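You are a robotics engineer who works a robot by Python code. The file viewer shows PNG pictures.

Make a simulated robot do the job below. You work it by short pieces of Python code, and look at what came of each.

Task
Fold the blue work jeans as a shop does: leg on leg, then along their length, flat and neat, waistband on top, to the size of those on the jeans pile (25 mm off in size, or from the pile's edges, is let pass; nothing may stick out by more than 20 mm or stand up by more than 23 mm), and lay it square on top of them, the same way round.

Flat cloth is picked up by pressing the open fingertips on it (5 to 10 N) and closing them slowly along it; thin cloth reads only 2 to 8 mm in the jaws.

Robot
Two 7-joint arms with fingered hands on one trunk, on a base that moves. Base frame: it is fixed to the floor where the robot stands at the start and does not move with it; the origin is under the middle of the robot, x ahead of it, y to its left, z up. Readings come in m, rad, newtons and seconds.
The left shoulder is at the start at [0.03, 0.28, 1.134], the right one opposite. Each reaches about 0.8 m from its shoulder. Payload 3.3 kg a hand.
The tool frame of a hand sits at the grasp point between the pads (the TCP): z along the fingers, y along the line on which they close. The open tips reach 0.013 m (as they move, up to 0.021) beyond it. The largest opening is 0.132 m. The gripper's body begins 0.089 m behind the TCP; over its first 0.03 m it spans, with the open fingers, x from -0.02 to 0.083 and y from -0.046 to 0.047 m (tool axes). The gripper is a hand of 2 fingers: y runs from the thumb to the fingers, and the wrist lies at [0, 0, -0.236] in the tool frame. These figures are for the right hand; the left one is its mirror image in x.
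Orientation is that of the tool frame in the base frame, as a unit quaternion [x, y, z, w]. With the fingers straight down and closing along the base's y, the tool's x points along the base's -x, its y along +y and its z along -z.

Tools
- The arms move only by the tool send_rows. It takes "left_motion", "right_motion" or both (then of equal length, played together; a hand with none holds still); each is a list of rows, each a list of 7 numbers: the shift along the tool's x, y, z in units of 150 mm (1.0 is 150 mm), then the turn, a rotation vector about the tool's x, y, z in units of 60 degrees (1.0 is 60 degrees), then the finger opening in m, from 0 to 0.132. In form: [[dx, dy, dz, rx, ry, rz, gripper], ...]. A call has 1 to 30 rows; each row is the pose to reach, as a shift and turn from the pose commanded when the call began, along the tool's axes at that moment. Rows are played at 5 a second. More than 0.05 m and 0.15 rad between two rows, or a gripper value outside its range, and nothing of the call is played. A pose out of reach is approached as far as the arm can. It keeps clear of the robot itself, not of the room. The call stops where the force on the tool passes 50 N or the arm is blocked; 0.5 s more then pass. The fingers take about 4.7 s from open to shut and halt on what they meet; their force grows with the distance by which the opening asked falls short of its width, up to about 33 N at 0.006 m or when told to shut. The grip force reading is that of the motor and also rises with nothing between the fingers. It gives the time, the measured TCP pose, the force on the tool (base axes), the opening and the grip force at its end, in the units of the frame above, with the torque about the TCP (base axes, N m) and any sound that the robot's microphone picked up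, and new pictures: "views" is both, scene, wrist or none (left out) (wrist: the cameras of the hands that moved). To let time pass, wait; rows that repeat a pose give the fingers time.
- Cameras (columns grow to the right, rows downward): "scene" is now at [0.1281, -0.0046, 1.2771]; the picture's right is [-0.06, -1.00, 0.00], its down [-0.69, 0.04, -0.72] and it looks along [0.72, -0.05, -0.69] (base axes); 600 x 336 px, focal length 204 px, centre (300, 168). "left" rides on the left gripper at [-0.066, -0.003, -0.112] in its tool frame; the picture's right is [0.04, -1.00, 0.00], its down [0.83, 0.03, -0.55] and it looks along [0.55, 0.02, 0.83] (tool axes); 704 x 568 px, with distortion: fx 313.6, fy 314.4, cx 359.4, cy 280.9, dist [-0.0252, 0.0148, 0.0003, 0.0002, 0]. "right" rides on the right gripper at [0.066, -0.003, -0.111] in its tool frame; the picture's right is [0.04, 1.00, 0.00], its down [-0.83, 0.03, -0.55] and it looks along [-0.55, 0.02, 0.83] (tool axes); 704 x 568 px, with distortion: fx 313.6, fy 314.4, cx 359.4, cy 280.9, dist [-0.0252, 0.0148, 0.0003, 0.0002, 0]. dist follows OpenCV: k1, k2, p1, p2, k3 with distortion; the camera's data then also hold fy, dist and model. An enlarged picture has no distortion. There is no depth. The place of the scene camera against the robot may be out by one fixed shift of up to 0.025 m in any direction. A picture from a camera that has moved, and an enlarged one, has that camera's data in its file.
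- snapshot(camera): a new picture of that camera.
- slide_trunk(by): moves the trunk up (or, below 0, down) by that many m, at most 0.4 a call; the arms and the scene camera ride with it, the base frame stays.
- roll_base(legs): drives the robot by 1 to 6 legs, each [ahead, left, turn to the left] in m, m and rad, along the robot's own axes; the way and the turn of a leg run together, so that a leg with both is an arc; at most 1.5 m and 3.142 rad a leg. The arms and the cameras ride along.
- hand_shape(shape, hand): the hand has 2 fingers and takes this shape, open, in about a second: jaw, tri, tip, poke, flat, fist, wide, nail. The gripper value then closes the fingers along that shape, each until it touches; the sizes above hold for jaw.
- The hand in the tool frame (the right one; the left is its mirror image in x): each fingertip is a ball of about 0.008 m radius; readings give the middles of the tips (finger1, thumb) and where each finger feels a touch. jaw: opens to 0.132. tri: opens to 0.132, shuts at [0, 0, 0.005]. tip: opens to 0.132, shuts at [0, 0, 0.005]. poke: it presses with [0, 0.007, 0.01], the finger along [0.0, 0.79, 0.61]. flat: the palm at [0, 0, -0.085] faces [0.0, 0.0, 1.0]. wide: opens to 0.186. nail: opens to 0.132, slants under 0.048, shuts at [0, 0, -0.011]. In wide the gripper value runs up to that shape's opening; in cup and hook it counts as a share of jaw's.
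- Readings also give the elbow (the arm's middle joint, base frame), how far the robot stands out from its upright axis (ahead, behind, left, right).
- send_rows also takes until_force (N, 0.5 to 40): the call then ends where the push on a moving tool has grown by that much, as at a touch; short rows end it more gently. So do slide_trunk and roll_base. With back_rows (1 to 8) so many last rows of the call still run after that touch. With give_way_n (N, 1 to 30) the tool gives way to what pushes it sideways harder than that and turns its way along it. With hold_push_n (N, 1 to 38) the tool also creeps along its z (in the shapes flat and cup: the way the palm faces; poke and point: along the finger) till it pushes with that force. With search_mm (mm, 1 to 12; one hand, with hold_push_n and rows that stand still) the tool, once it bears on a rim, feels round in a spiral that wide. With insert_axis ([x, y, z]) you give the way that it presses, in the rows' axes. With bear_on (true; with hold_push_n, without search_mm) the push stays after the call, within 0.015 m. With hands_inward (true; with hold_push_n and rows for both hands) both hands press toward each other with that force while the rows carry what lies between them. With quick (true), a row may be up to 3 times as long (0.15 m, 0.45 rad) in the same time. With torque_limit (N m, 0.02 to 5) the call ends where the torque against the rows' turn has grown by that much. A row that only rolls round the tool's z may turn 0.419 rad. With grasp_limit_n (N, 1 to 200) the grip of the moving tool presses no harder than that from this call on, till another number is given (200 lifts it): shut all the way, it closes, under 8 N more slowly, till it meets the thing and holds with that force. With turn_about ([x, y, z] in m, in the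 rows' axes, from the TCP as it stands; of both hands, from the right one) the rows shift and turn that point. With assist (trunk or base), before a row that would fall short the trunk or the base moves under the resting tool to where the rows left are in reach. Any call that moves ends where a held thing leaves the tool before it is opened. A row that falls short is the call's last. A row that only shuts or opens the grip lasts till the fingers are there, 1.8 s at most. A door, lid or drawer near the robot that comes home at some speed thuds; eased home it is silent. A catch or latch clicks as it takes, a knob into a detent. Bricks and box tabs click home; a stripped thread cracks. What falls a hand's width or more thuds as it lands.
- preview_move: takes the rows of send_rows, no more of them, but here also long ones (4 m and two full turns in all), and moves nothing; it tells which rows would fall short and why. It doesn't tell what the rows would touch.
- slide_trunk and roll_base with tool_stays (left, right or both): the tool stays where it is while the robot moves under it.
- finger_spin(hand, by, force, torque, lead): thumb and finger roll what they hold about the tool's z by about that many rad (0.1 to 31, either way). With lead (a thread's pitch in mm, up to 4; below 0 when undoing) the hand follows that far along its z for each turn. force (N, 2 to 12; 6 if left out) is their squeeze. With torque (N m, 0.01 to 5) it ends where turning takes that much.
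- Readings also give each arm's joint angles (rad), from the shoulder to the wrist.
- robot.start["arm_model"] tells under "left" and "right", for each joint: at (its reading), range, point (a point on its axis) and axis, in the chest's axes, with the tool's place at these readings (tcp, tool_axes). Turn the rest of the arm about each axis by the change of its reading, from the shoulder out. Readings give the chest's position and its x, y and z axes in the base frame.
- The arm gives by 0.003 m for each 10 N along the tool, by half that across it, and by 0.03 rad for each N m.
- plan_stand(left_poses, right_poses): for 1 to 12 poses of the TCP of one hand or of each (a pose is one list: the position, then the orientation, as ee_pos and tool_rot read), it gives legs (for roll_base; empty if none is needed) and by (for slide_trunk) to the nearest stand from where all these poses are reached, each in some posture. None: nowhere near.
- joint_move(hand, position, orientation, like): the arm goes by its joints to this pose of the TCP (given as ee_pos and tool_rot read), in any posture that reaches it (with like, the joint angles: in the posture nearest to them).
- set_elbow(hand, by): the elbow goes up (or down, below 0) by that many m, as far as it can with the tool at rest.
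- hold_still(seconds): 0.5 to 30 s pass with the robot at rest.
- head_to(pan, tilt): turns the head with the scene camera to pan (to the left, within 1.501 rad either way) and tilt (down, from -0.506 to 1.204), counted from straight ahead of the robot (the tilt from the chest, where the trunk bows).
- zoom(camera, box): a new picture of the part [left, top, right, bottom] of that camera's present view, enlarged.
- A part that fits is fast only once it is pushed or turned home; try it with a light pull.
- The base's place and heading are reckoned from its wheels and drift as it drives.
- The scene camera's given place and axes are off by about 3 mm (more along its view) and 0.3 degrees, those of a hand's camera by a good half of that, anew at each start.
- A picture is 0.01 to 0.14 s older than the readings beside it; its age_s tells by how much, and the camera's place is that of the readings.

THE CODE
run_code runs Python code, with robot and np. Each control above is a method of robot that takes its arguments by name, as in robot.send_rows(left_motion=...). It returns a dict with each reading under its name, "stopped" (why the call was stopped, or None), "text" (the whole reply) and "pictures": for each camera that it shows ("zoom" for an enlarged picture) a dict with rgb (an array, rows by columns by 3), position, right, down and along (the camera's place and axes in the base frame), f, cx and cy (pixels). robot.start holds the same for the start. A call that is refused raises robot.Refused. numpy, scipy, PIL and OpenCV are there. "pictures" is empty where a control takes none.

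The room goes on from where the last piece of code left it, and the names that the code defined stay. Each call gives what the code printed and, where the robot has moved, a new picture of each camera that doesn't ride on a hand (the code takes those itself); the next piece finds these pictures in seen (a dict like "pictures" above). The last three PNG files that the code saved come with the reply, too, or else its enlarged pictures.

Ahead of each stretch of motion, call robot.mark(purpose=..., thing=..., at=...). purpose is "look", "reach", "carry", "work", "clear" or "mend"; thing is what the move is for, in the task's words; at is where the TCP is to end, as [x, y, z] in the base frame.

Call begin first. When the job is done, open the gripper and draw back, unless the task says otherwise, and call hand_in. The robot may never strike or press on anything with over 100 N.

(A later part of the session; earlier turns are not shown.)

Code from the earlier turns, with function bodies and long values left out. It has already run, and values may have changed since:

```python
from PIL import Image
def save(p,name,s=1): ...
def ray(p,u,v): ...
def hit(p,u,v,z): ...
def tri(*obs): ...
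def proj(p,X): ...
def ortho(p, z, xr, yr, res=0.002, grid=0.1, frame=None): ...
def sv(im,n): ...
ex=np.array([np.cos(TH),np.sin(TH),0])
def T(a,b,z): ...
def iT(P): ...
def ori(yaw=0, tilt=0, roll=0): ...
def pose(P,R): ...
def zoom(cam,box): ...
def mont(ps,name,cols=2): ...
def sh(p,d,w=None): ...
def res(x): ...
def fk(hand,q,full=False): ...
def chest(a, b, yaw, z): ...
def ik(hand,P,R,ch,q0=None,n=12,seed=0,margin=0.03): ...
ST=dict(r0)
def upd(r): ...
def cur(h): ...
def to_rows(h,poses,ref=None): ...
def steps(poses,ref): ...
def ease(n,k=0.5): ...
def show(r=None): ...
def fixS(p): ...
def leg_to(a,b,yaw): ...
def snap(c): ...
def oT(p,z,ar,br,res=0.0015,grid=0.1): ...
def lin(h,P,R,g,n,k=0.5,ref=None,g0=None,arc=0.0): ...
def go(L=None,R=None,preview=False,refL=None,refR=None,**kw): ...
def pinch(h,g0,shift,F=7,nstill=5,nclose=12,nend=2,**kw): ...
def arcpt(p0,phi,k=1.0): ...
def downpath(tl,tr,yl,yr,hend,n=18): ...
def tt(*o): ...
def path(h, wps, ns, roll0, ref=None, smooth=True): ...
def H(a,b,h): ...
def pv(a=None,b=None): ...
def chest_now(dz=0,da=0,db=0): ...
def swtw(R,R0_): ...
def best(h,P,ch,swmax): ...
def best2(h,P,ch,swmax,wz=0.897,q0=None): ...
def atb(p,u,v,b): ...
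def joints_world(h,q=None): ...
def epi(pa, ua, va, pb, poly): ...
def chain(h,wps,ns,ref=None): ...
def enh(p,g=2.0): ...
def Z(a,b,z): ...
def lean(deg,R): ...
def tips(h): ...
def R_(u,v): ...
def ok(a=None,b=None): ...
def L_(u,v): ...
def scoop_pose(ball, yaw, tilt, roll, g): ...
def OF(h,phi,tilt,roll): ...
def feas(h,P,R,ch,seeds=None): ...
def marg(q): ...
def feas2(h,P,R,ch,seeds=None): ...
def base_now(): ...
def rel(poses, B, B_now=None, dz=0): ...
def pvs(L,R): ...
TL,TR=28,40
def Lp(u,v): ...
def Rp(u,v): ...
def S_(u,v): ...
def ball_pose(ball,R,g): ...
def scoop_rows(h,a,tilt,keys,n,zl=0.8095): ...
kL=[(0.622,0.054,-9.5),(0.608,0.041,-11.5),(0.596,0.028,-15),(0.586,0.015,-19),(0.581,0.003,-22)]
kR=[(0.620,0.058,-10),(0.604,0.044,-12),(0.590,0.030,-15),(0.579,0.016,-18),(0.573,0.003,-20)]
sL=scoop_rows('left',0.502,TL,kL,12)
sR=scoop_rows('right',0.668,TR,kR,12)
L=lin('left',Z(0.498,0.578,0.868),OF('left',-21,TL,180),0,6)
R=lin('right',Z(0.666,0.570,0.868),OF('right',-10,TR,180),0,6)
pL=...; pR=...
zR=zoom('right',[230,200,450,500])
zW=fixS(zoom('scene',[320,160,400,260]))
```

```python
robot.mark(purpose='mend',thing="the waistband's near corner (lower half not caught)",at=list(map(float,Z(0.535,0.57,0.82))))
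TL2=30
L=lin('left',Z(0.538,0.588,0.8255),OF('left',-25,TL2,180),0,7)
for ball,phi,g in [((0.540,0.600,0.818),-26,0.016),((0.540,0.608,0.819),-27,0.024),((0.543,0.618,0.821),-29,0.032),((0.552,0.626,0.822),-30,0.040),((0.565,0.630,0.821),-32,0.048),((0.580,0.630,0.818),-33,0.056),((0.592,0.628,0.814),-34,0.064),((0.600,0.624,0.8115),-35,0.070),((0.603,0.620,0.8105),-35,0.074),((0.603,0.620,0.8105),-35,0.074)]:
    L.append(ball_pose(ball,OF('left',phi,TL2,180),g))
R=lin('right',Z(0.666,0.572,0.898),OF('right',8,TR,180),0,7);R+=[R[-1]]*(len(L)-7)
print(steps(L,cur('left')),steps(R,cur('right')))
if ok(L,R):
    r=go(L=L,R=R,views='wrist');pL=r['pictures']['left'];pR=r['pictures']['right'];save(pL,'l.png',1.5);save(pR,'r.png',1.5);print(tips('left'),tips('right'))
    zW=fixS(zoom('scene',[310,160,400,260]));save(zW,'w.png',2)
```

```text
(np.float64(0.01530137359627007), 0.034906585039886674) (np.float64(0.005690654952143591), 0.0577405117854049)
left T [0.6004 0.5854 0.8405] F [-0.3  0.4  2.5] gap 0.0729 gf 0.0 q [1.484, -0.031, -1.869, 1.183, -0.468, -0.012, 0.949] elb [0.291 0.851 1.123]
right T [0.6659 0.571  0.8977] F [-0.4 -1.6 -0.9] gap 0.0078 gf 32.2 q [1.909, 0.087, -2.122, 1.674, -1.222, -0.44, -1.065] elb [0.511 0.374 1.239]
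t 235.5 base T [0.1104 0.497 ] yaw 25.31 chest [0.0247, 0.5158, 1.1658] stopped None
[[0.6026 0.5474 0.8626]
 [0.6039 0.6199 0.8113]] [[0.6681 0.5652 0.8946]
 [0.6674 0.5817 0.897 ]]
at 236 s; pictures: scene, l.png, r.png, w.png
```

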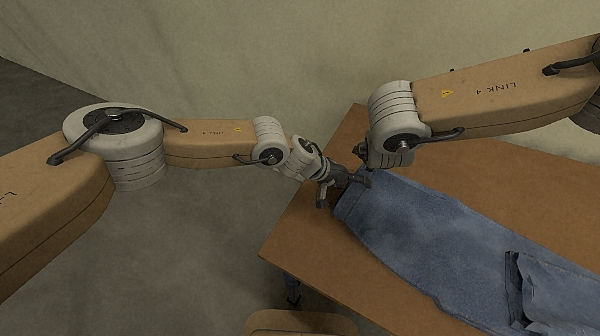

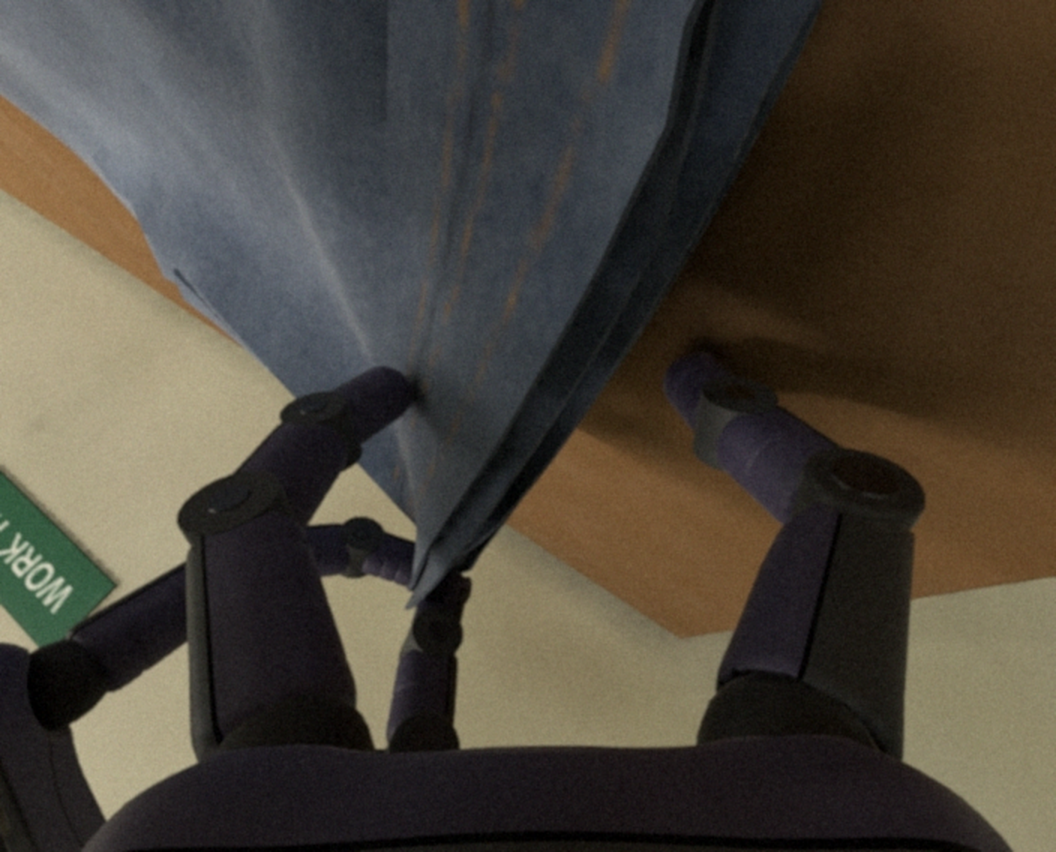

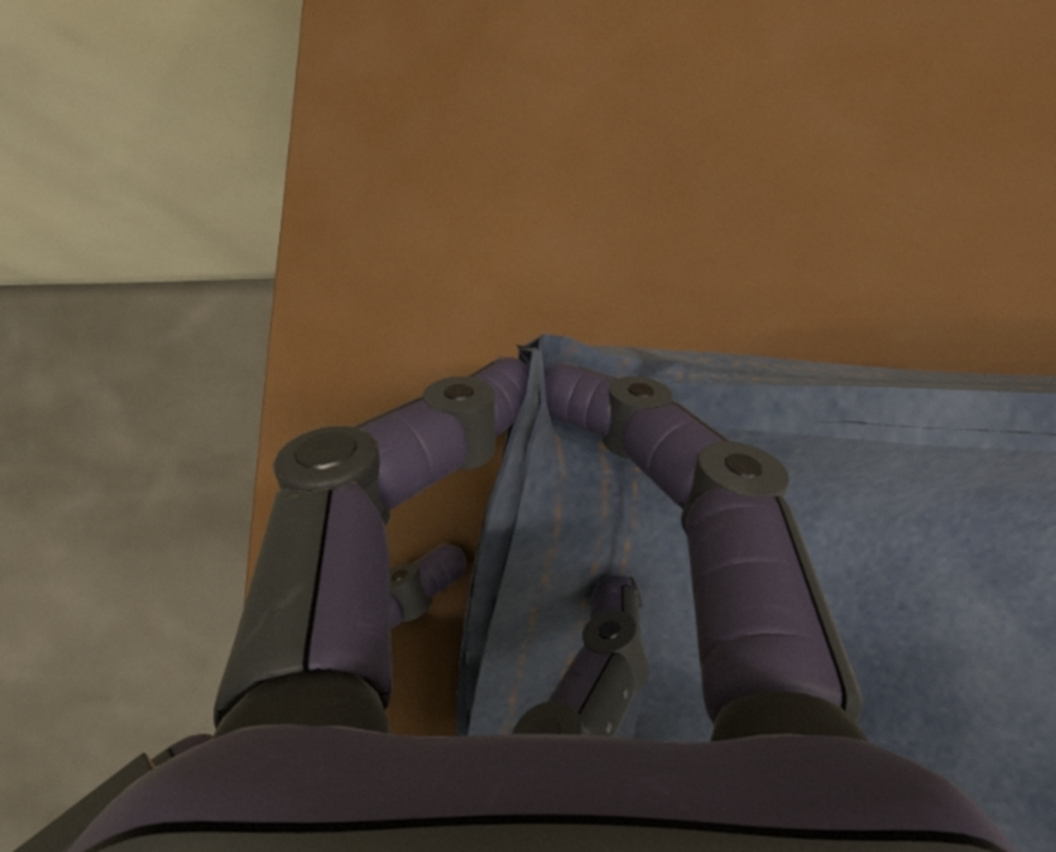

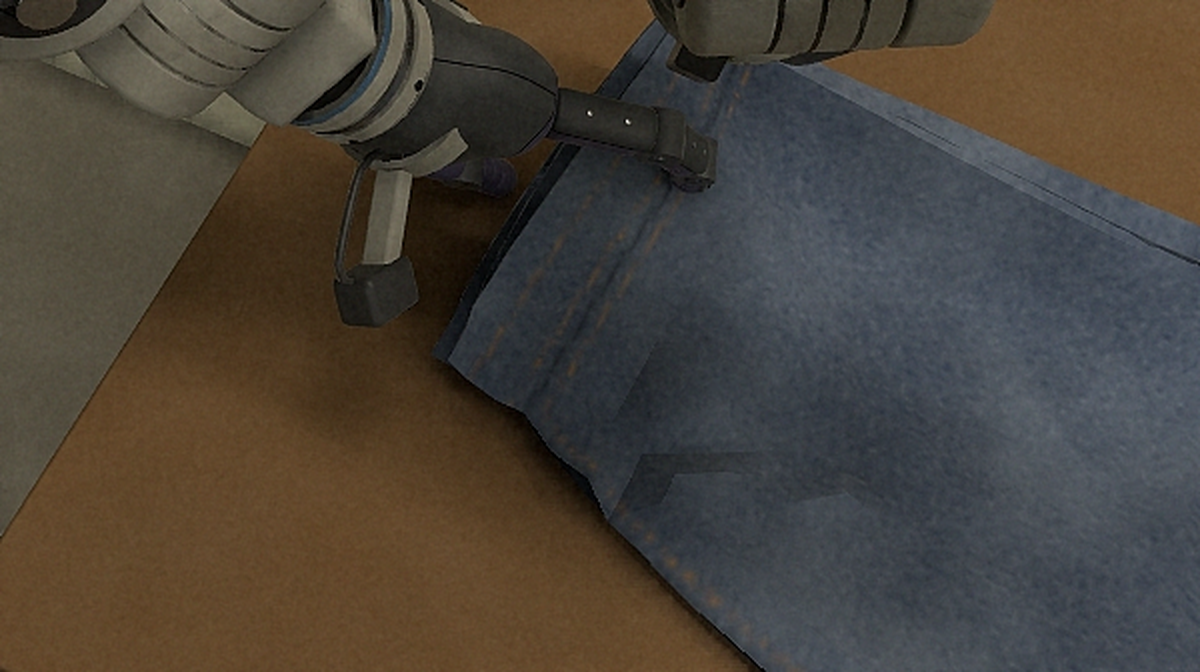

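```python
cb=iT(hit(*S_(433,355),0.808));ct=iT(hit(*S_(449,360),0.817));print(cb.round(4),ct.round(4),iT(hit(*S_(525,413),0.817)).round(4))
ac=cb[0]+0.020;print(ac)
L=[]
for ball,phi,g in [((0.607,0.610,0.810),-35,0.076),((0.610,0.596,0.810),-35,0.076),((0.608,0.583,0.810),-35,0.074),((0.600,0.577,0.810),-35,0.070),
                   ((0.600+(ac-0.6)*0.2,0.576,0.8105),-35,0.065),((0.600+(ac-0.6)*0.4,0.577,0.811),-35,0.059),((0.600+(ac-0.6)*0.6,0.578,0.812),-35,0.053),((0.600+(ac-0.6)*0.8,0.579,0.813),-35,0.047),((ac+0.004,0.580,0.815),-35,0.041),((ac,0.580,0.817),-35,0.036)]:
    L.append(ball_pose(ball,OF('left',phi,TL2,180),g))
if ok(L):
    r=go(L=L,views='wrist');pL=r['pictures']['left'];pR=snap('right');save(pL,'l.png',1.5);save(pR,'r.png',1.5);print(tips('left'),tips('right'))
    zW=fixS(zoom('scene',[310,160,400,260]));save(zW,'w.png',2)
```

```text
[0.5044 0.6228 0.808 ] [0.5003 0.6153 0.817 ] [0.493  0.5809 0.817 ]
0.5243915506910114
left T [0.5215 0.5616 0.835 ] F [-0.6  0.6  0. ] gap 0.0363 gf 0.1 q [1.487, 0.084, -1.895, 1.618, -0.456, -0.311, 1.075] elb [0.279 0.883 1.122]
right T [0.6662 0.5713 0.8977] F [-0.7 -1.2 -0.6] gap 0.008 gf 25.1 q [1.911, 0.087, -2.121, 1.674, -1.222, -0.438, -1.065] elb [0.511 0.374 1.239]
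t 238.2 base T [0.1104 0.497 ] yaw 25.31 chest [0.0249, 0.5159, 1.1649] stopped None
[[0.525  0.5369 0.8459]
 [0.5243 0.5812 0.8157]] [[0.6675 0.5659 0.8952]
 [0.6677 0.582  0.897 ]]
at 239 s; pictures: scene, l.png, r.png, w.png
```

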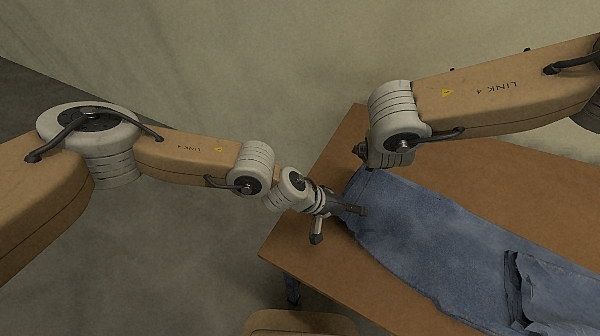

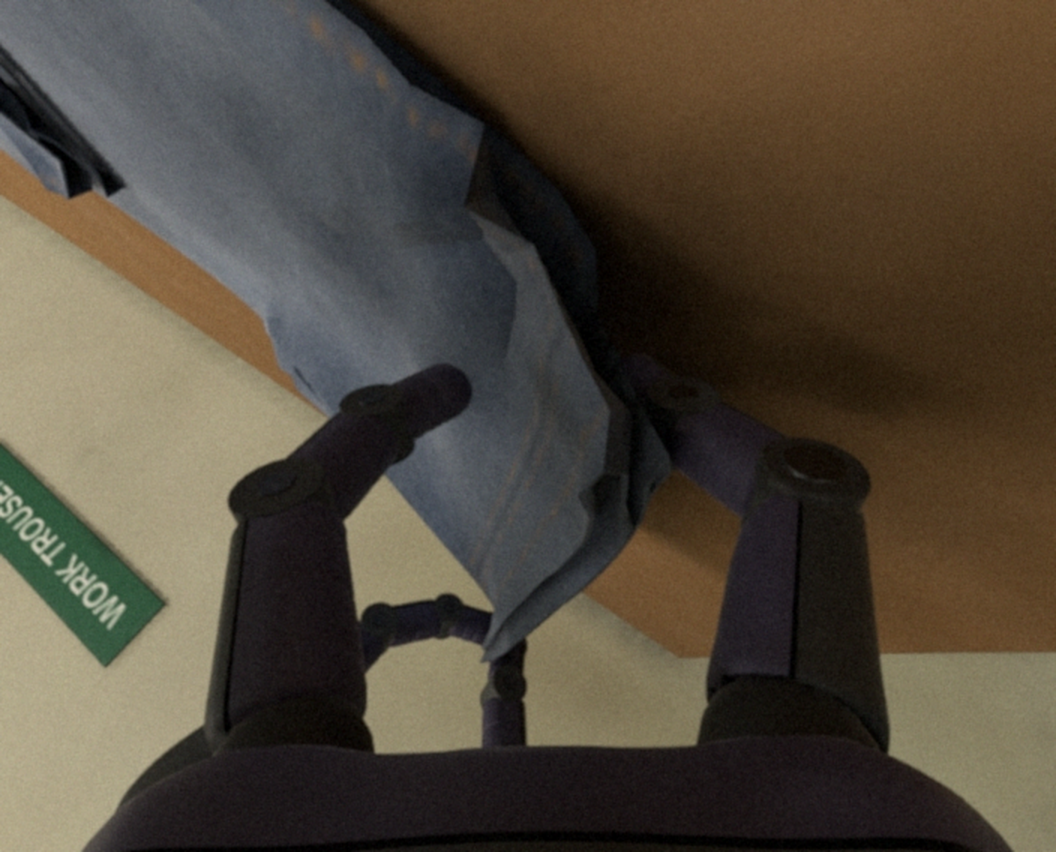

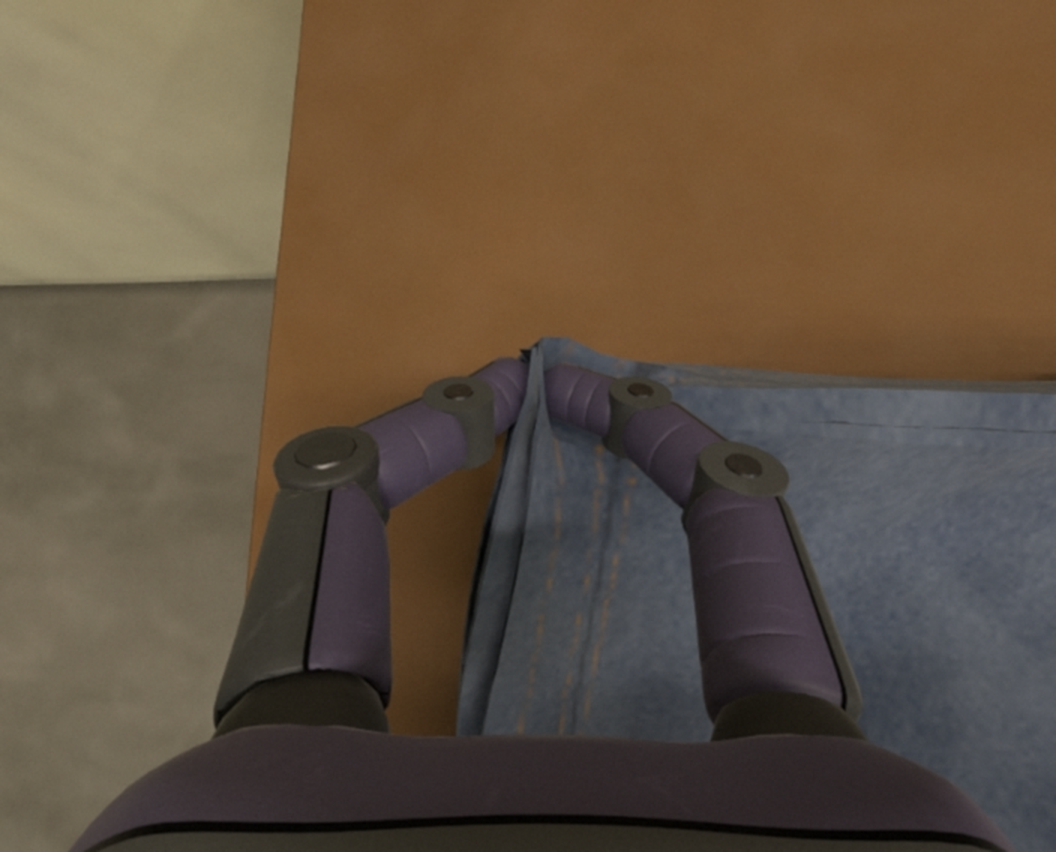

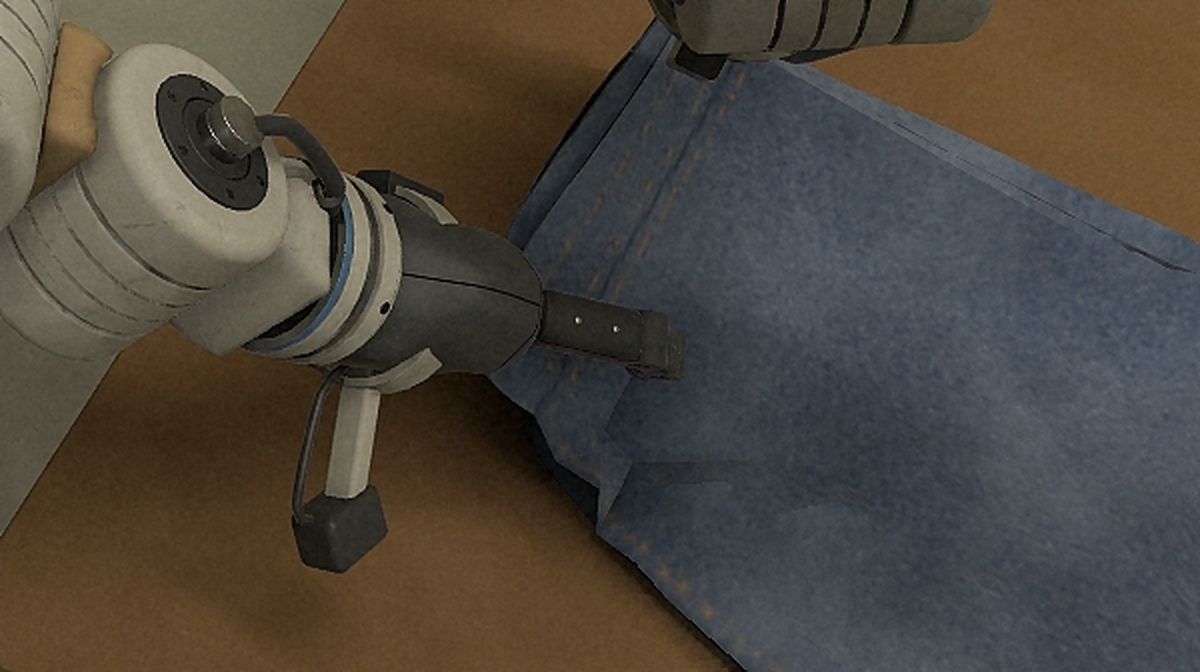

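```python
zL=zoom('left',[310,140,510,400])
im=np.asarray(zL['rgb']).astype(float);im=np.clip(255*(im/255*2.2)**0.8,0,255).astype(np.uint8)
sv(np.array(Image.fromarray(im).resize((int(im.shape[1]*1.6),int(im.shape[0]*1.6)),Image.LANCZOS)),'zl.png')
print({k:v for k,v in ST.items() if 'touch' in k or 'feel' in k})
```

```text
{'left_touch': [None, [-0.0047, -0.0489, 0.013]], 'right_touch': [[-0.0054, 0.0299, 0.0149], None]}
at 239 s; pictures: zl.png
```

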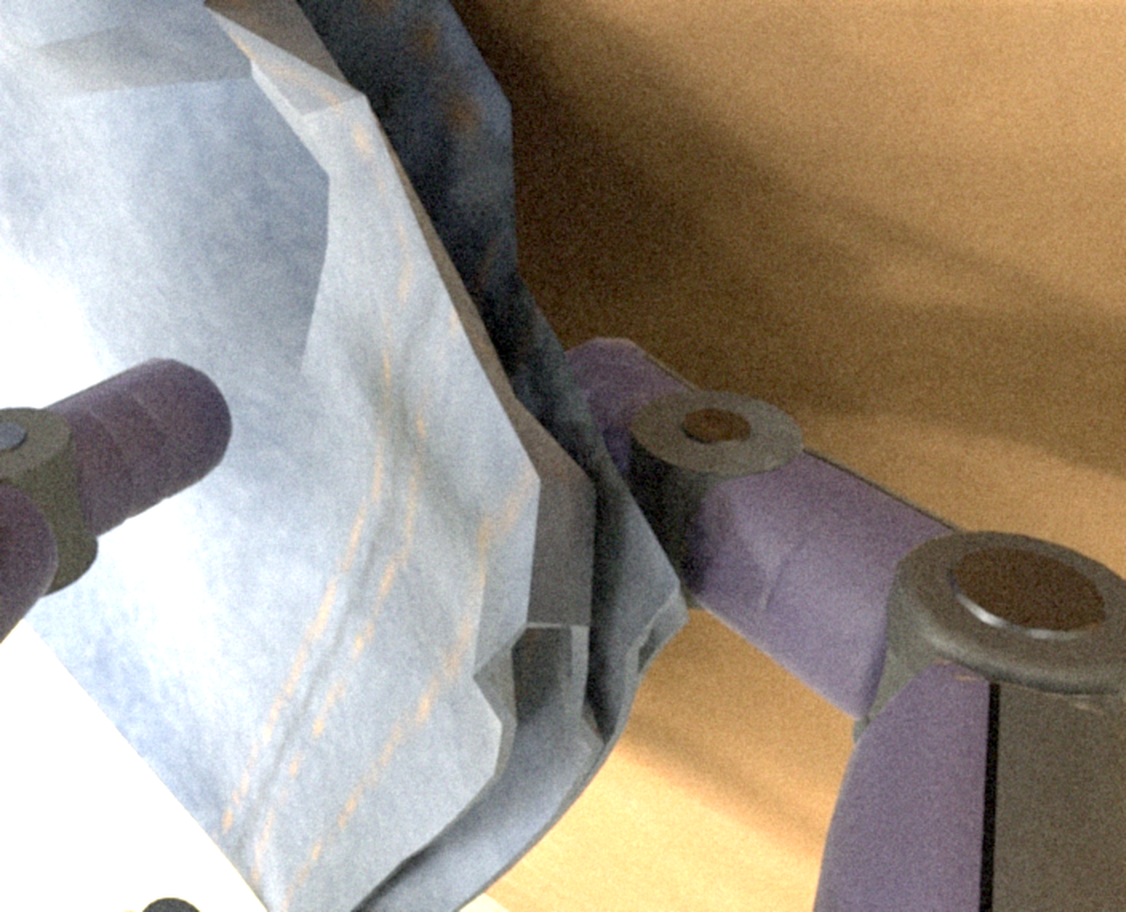

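```python
L=[ball_pose((0.5255,0.581+0.001*i,0.817+0.0006*i),OF('left',-35,TL2,180),g) for i,g in enumerate((0.030,0.024,0.018,0.012,0.006,0.002))]
L+=[(L[-1][0],L[-1][1],0)]*3
if ok(L):
    r=go(L=L,views='wrist');pL=r['pictures']['left'];save(pL,'l0.png',1.5);print(tips('left'))
    PL=iT(cur('left')[0]);PR=iT(cur('right')[0]);print('span',np.linalg.norm(PL-PR))
```

```text
left T [0.5235 0.5809 0.8277] F [ 1.1 -2.  -0.4] gap 0.0143 gf 33.0 q [1.473, 0.133, -1.906, 1.611, -0.431, -0.279, 1.028] elb [0.272 0.896 1.118]
right T [0.666  0.5715 0.8977] F [-1.3 -0.1 -0.5] gap 0.0071 gf 14.6 q [1.911, 0.087, -2.121, 1.674, -1.222, -0.438, -1.065] elb [0.511 0.374 1.239]
t 240.9 base T [0.1104 0.497 ] yaw 25.31 chest [0.0249, 0.5159, 1.1649] stopped None
[[0.524  0.5722 0.8305]
 [0.5247 0.588  0.8211]]
span 0.1590351533466737
at 241 s; pictures: scene, l0.png
```

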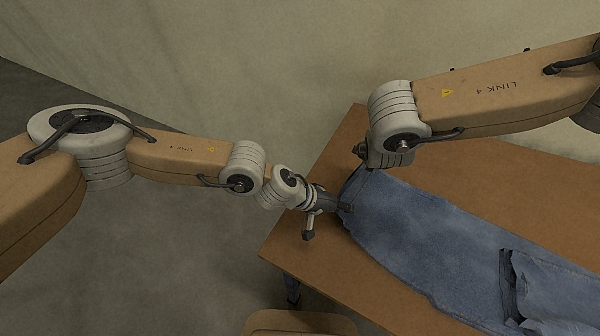

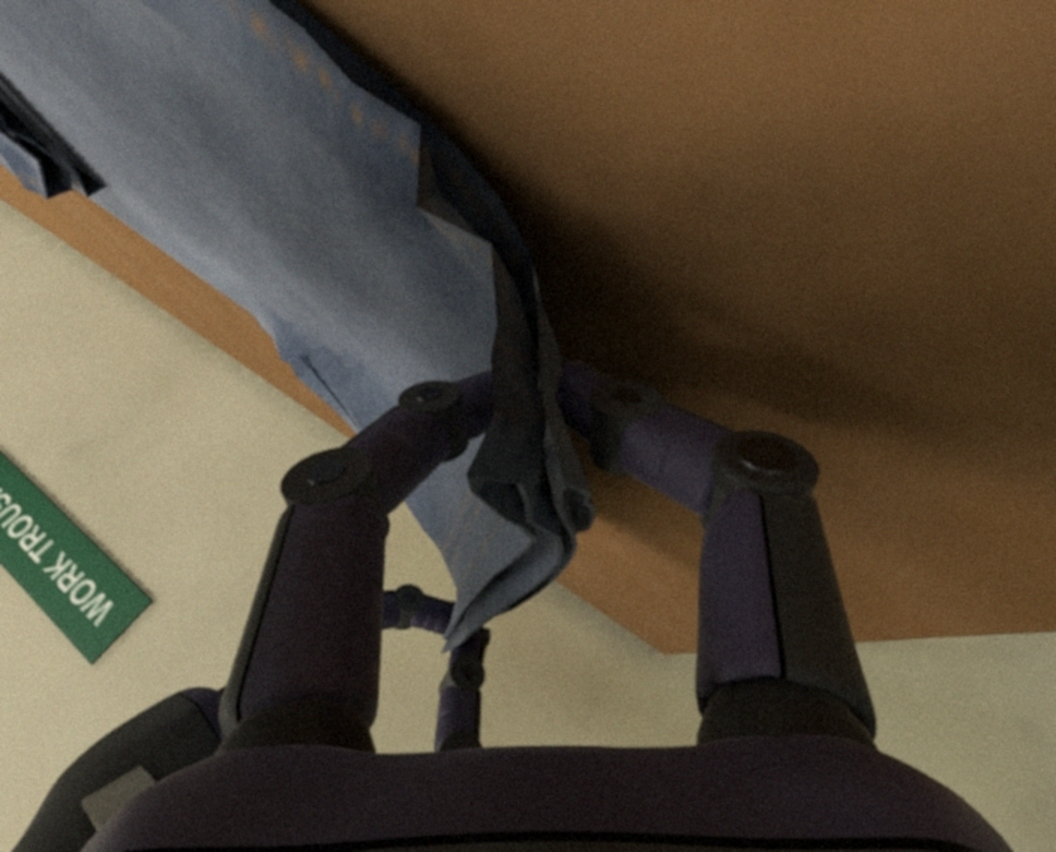

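```python
zR=zoom('right',[300,200,430,320]);save(zR,'zr.png',1.5)
zL=zoom('left',[260,380,380,470])
im=np.asarray(zL['rgb']).astype(float);im=np.clip(255*(im/255*2.0)**0.8,0,255).astype(np.uint8)
sv(np.array(Image.fromarray(im).resize((int(im.shape[1]*1.4),int(im.shape[0]*1.4)),Image.LANCZOS)),'zl.png')
print(ST['right_touch'],ST['left_touch'],ST['right_fingertips'])
```

```text
[[-0.0054, 0.0299, 0.0149], None] [None, [-0.0047, -0.0489, 0.013]] [[0.0004, 0.0063, 0.0027], [0.0006, -0.0108, 0.0042]]
at 241 s; pictures: zr.png, zl.png
```

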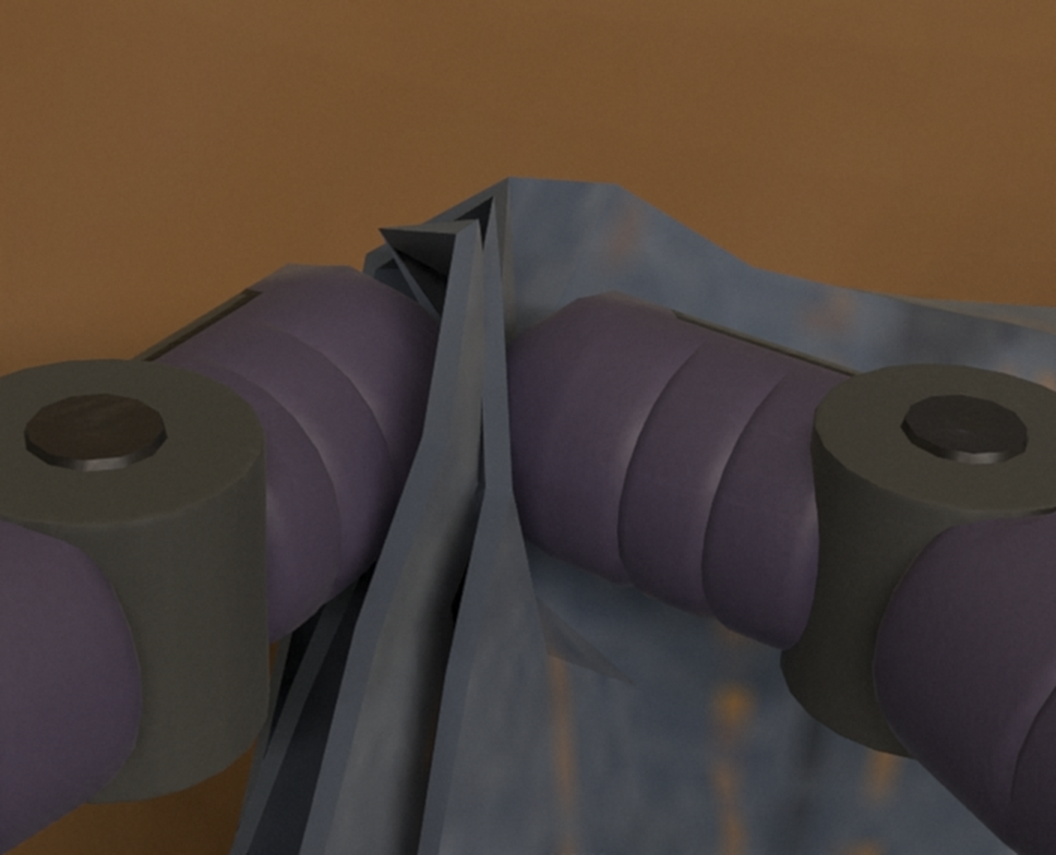

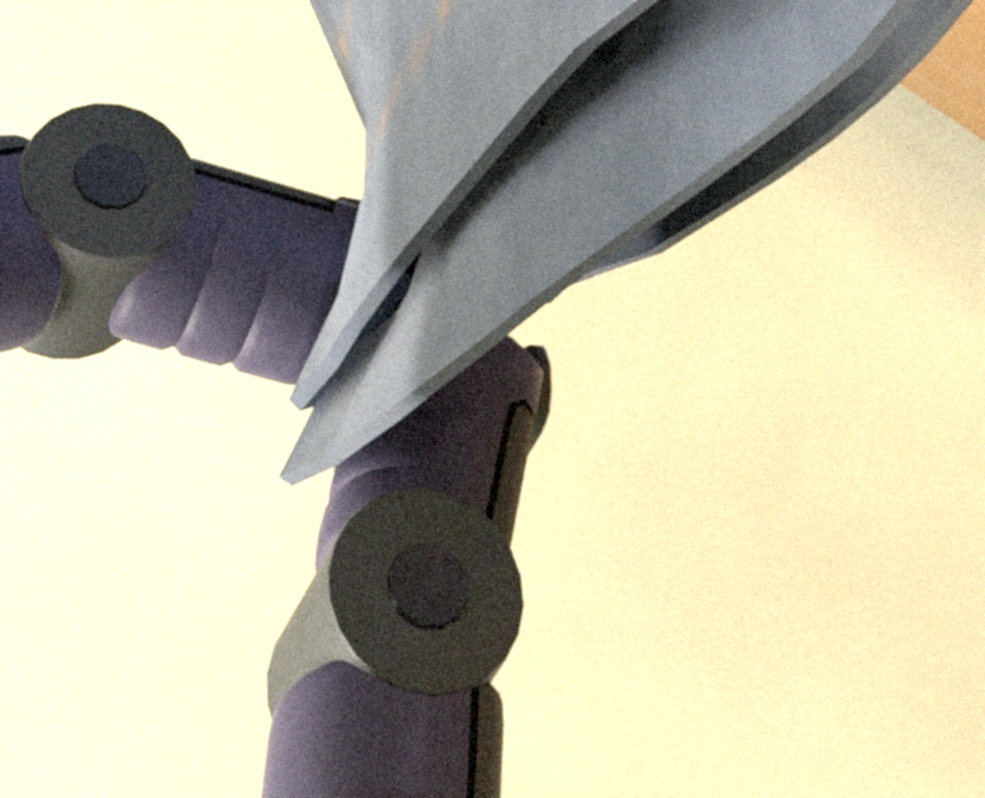

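```python
robot.mark(purpose='work',thing="the waistband of the jeans (folding it over onto the legs)",at=list(map(float,Z(0.507,-0.08,0.86))))
L=path('left',[(Z(0.510,0.555,0.905),OF('left',-28,28,180),0),(Z(0.507,0.505,1.005),OF('left',-20,27,180),0)],[7,8],0)
R=path('right',[(Z(0.667,0.553,0.925),OF('right',20,38,180),0),(Z(0.667,0.505,1.005),OF('right',42,35,180),0)],[7,8],0)
print(steps(L,cur('left')),steps(R,cur('right')),np.round([np.linalg.norm(l[0]-r_[0]) for l,r_ in zip(L,R)],4))
# keep the span at 0.160
L2=[]
for i,(l,r_) in enumerate(zip(L,R)):
    d=iT(l[0])-iT(r_[0]);da=-np.sqrt((0.159+0.001*i/14)**2-d[1]**2-d[2]**2);L2.append((l[0]+ex*(da-d[0]),l[1],0))
L=L2
if ok(L,R):
    r=go(L=L,R=R,views='wrist');pL=r['pictures']['left'];pR=r['pictures']['right'];save(pL,'l.png',1.5);save(pR,'r.png',1.5)
    pS=snap('scene');save(pS,'s.png',2)
```

```text
(np.float64(0.016801706530067274), 0.023677004616764797) (np.float64(0.01382853956295219), 0.06135938953576832) [0.1582 0.1576 0.1572 0.1572 0.1574 0.1578 0.1582 0.1587 0.1594 0.16
 0.1604 0.1605 0.1605 0.1603 0.16  ]
left T [0.5066 0.5038 1.004 ] F [ 3.5 -0.5 -2.5] gap 0.014 gf 33.4 q [2.004, -0.239, -1.59, 1.536, -1.058, -0.037, 1.511] elb [0.287 0.783 1.272]
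right T [0.6667 0.5042 1.0058] F [-2.6  0.6  1.1] gap 0.0074 gf 33.7 q [2.087, 0.911, -2.019, 2.22, -0.77, -0.538, -1.306] elb [0.51  0.138 1.247]
t 244.4 base T [0.1104 0.497 ] yaw 25.31 chest [0.0255, 0.5136, 1.1656] stopped None
at 244 s; pictures: scene, l.png, r.png, s.png
```

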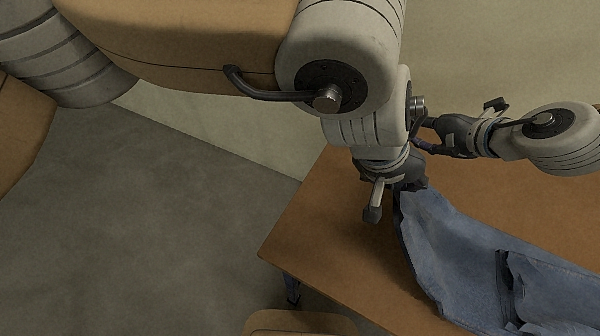

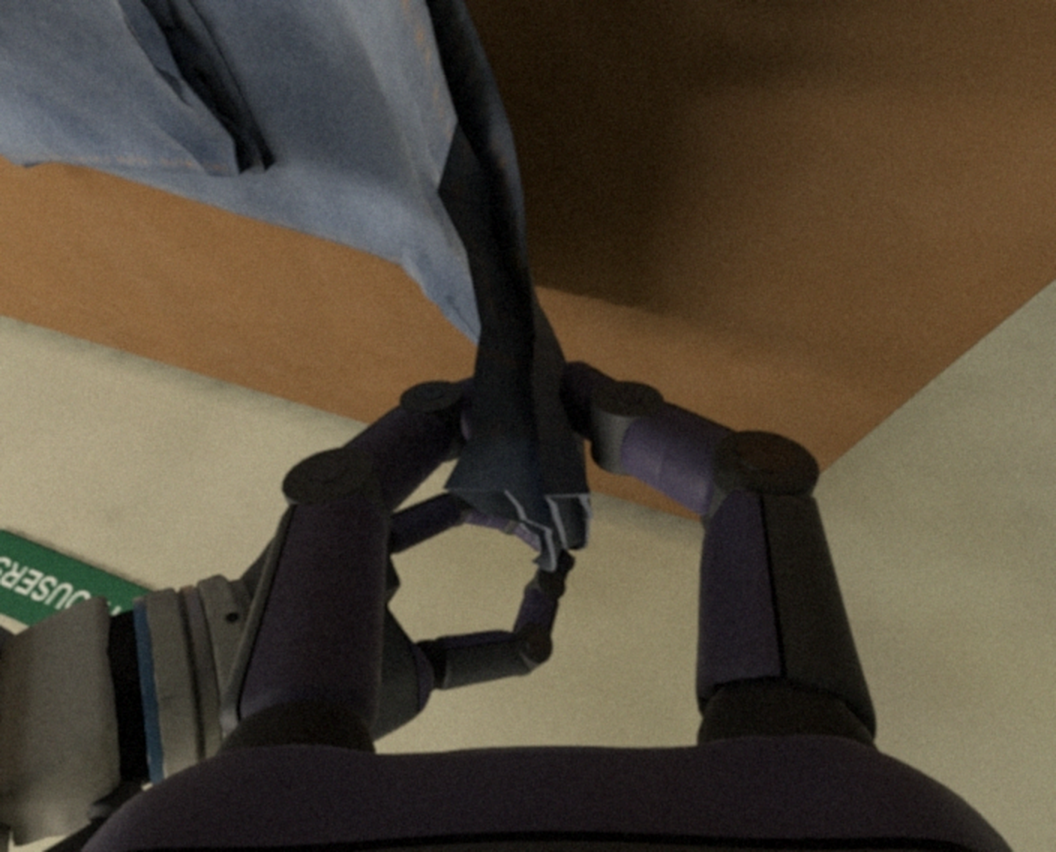

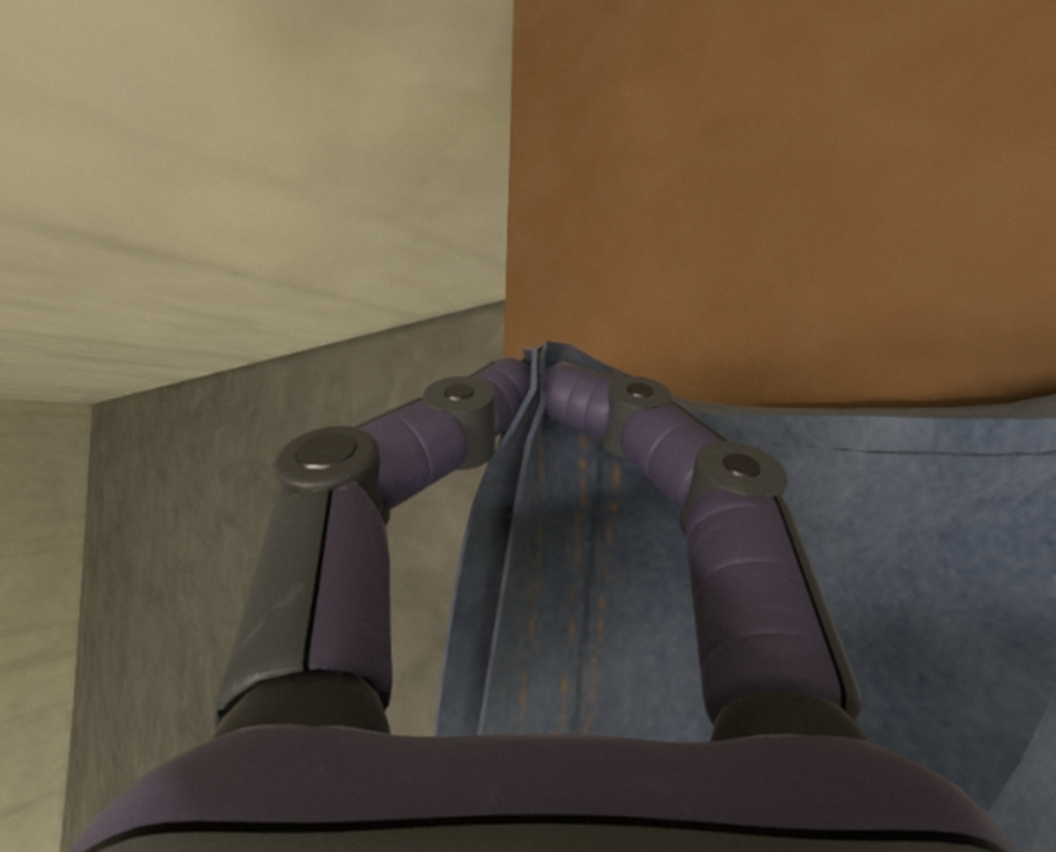

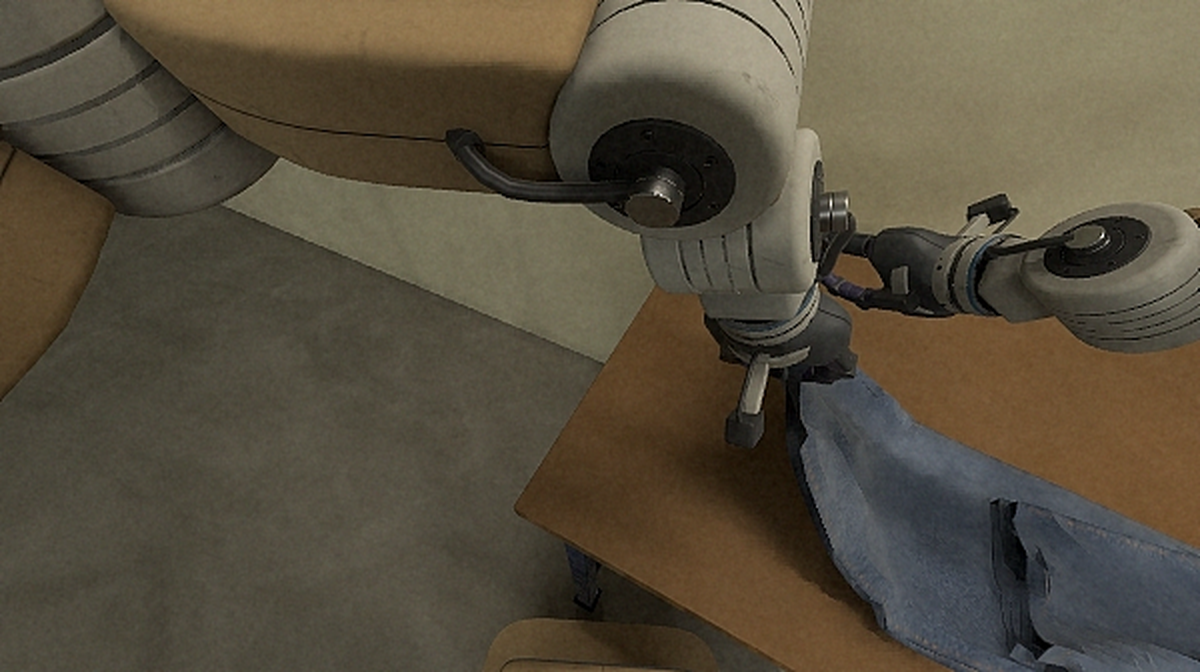

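```python
h1=iT(hit(pS,993/2,503/2,0.82));h0=iT(hit(pS,1014/2,511/2,0.82));print(h0.round(4),h1.round(4))
a0,b0,y0=base_now()
leg=leg_to(a0,b0-0.445,y0);print(leg)
r=upd(robot.roll_base(legs=[leg]));show();print(r['stopped'])
pS=fixS(r['pictures']['scene']);save(pS,'s.png',2)
pL=snap('left');save(pL,'l.png',1.5);pR=snap('right');save(pR,'r.png',1.5)
```

```text
[0.5878 0.2217 0.82  ] [0.587 0.242 0.82 ]
[-0.1902510121139836, -0.40228043997888446, 0.0]
left T [0.5025 0.0586 1.0042] F [ 2.7  1.  -2. ] gap 0.014 gf 32.8 q [2.005, -0.239, -1.59, 1.534, -1.063, -0.033, 1.513] elb [0.284 0.335 1.273]
right T [0.663  0.0577 1.0057] F [-3.3  1.2  1. ] gap 0.0074 gf 34.1 q [2.086, 0.911, -2.019, 2.218, -0.77, -0.538, -1.307] elb [ 0.506 -0.309  1.247]
t 247.7 base T [0.1072 0.0495] yaw 25.02 chest [0.1059, 0.075, 1.1656] stopped None
None
at 248 s; pictures: scene, s.png, l.png, r.png
```

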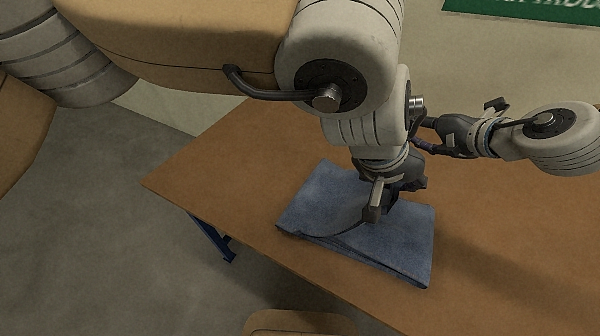

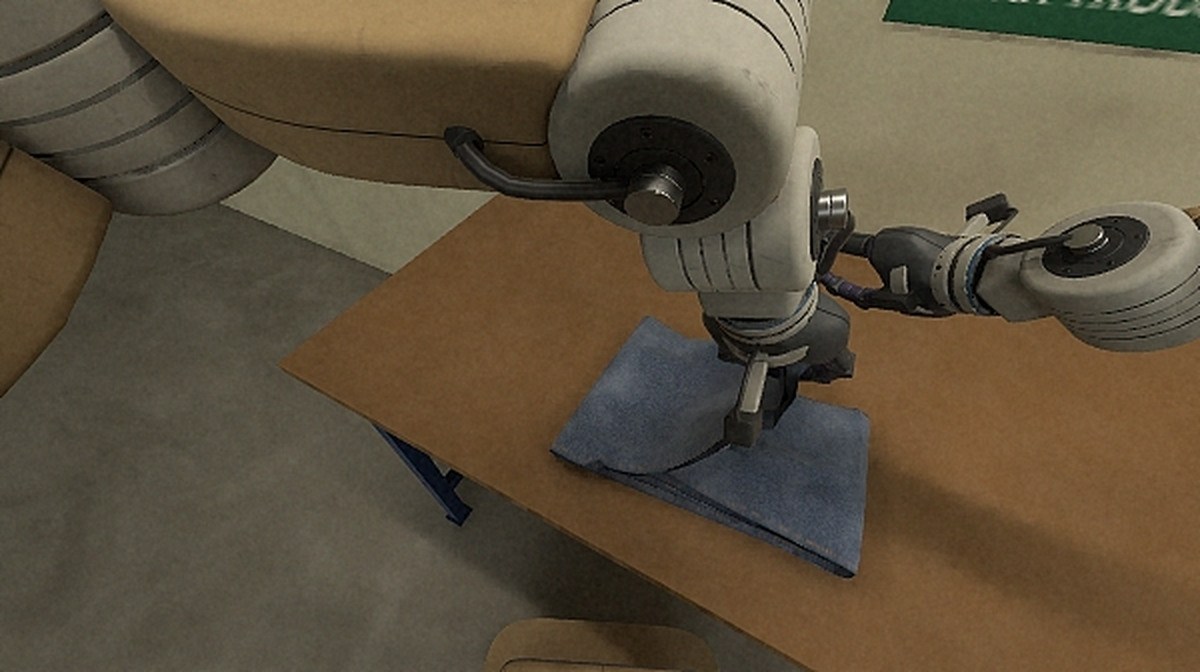

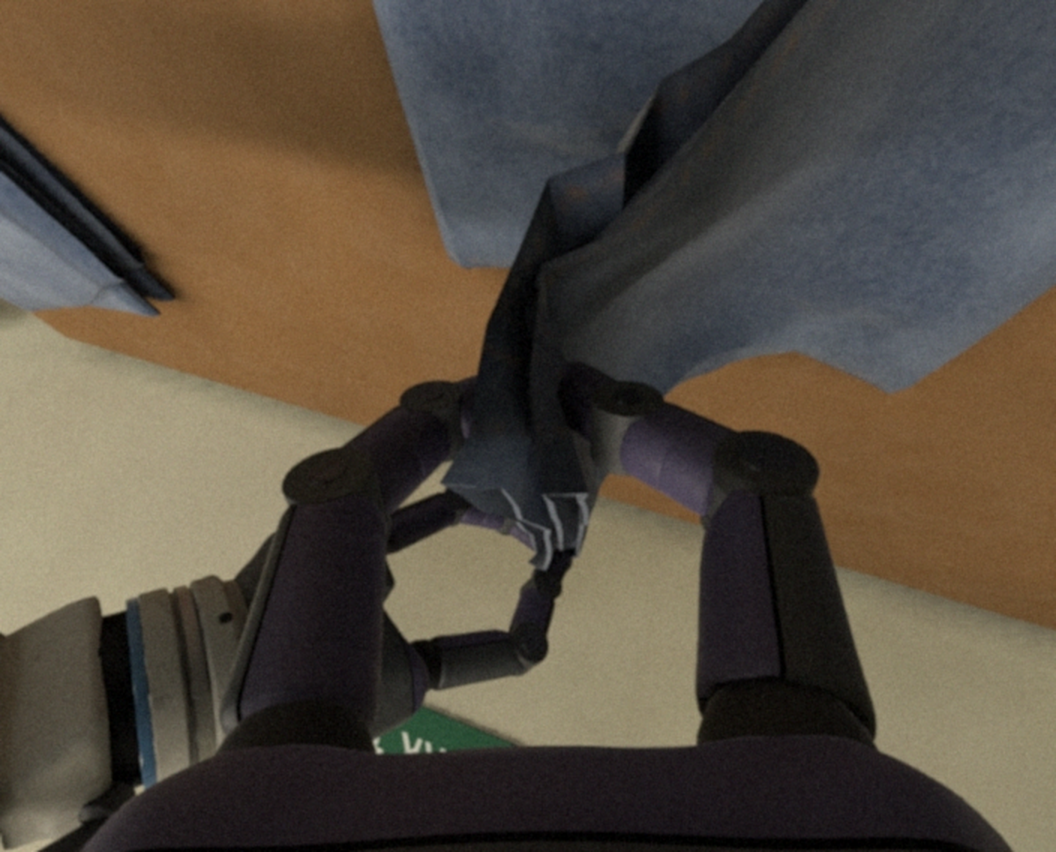

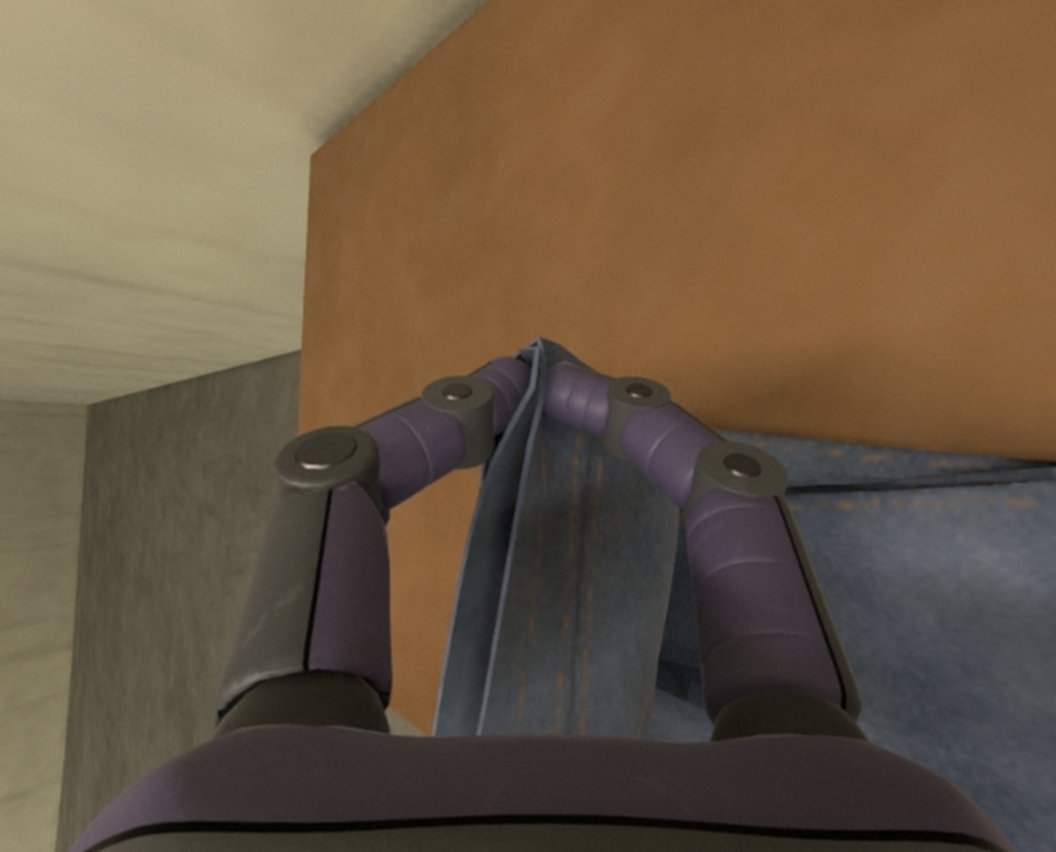

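```python
zA=fixS(zoom('scene',[260,150,460,300]));save(zA,'w.png',2)
sv(oT(zA,0.82,(0.35,0.75),(-0.2,0.4),0.0006,0.05),'o.png')
print('table corner',iT(hit(pS,280/2,363/2,0.802)).round(4),iT(hit(pS,800/2,655/2,0.802)).round(4))
print(iT(hit(*Lp(892,392),0.82)).round(4),iT(hit(*Lp(455,260),0.82)).round(4))
```

```text
table corner [0.3263 0.738  0.802 ] [ 0.3378 -0.0407  0.802 ]
[0.6818 0.2542 0.82  ] [ 0.6477 -0.0787  0.82  ]
at 248 s; pictures: w.png, o.png
```

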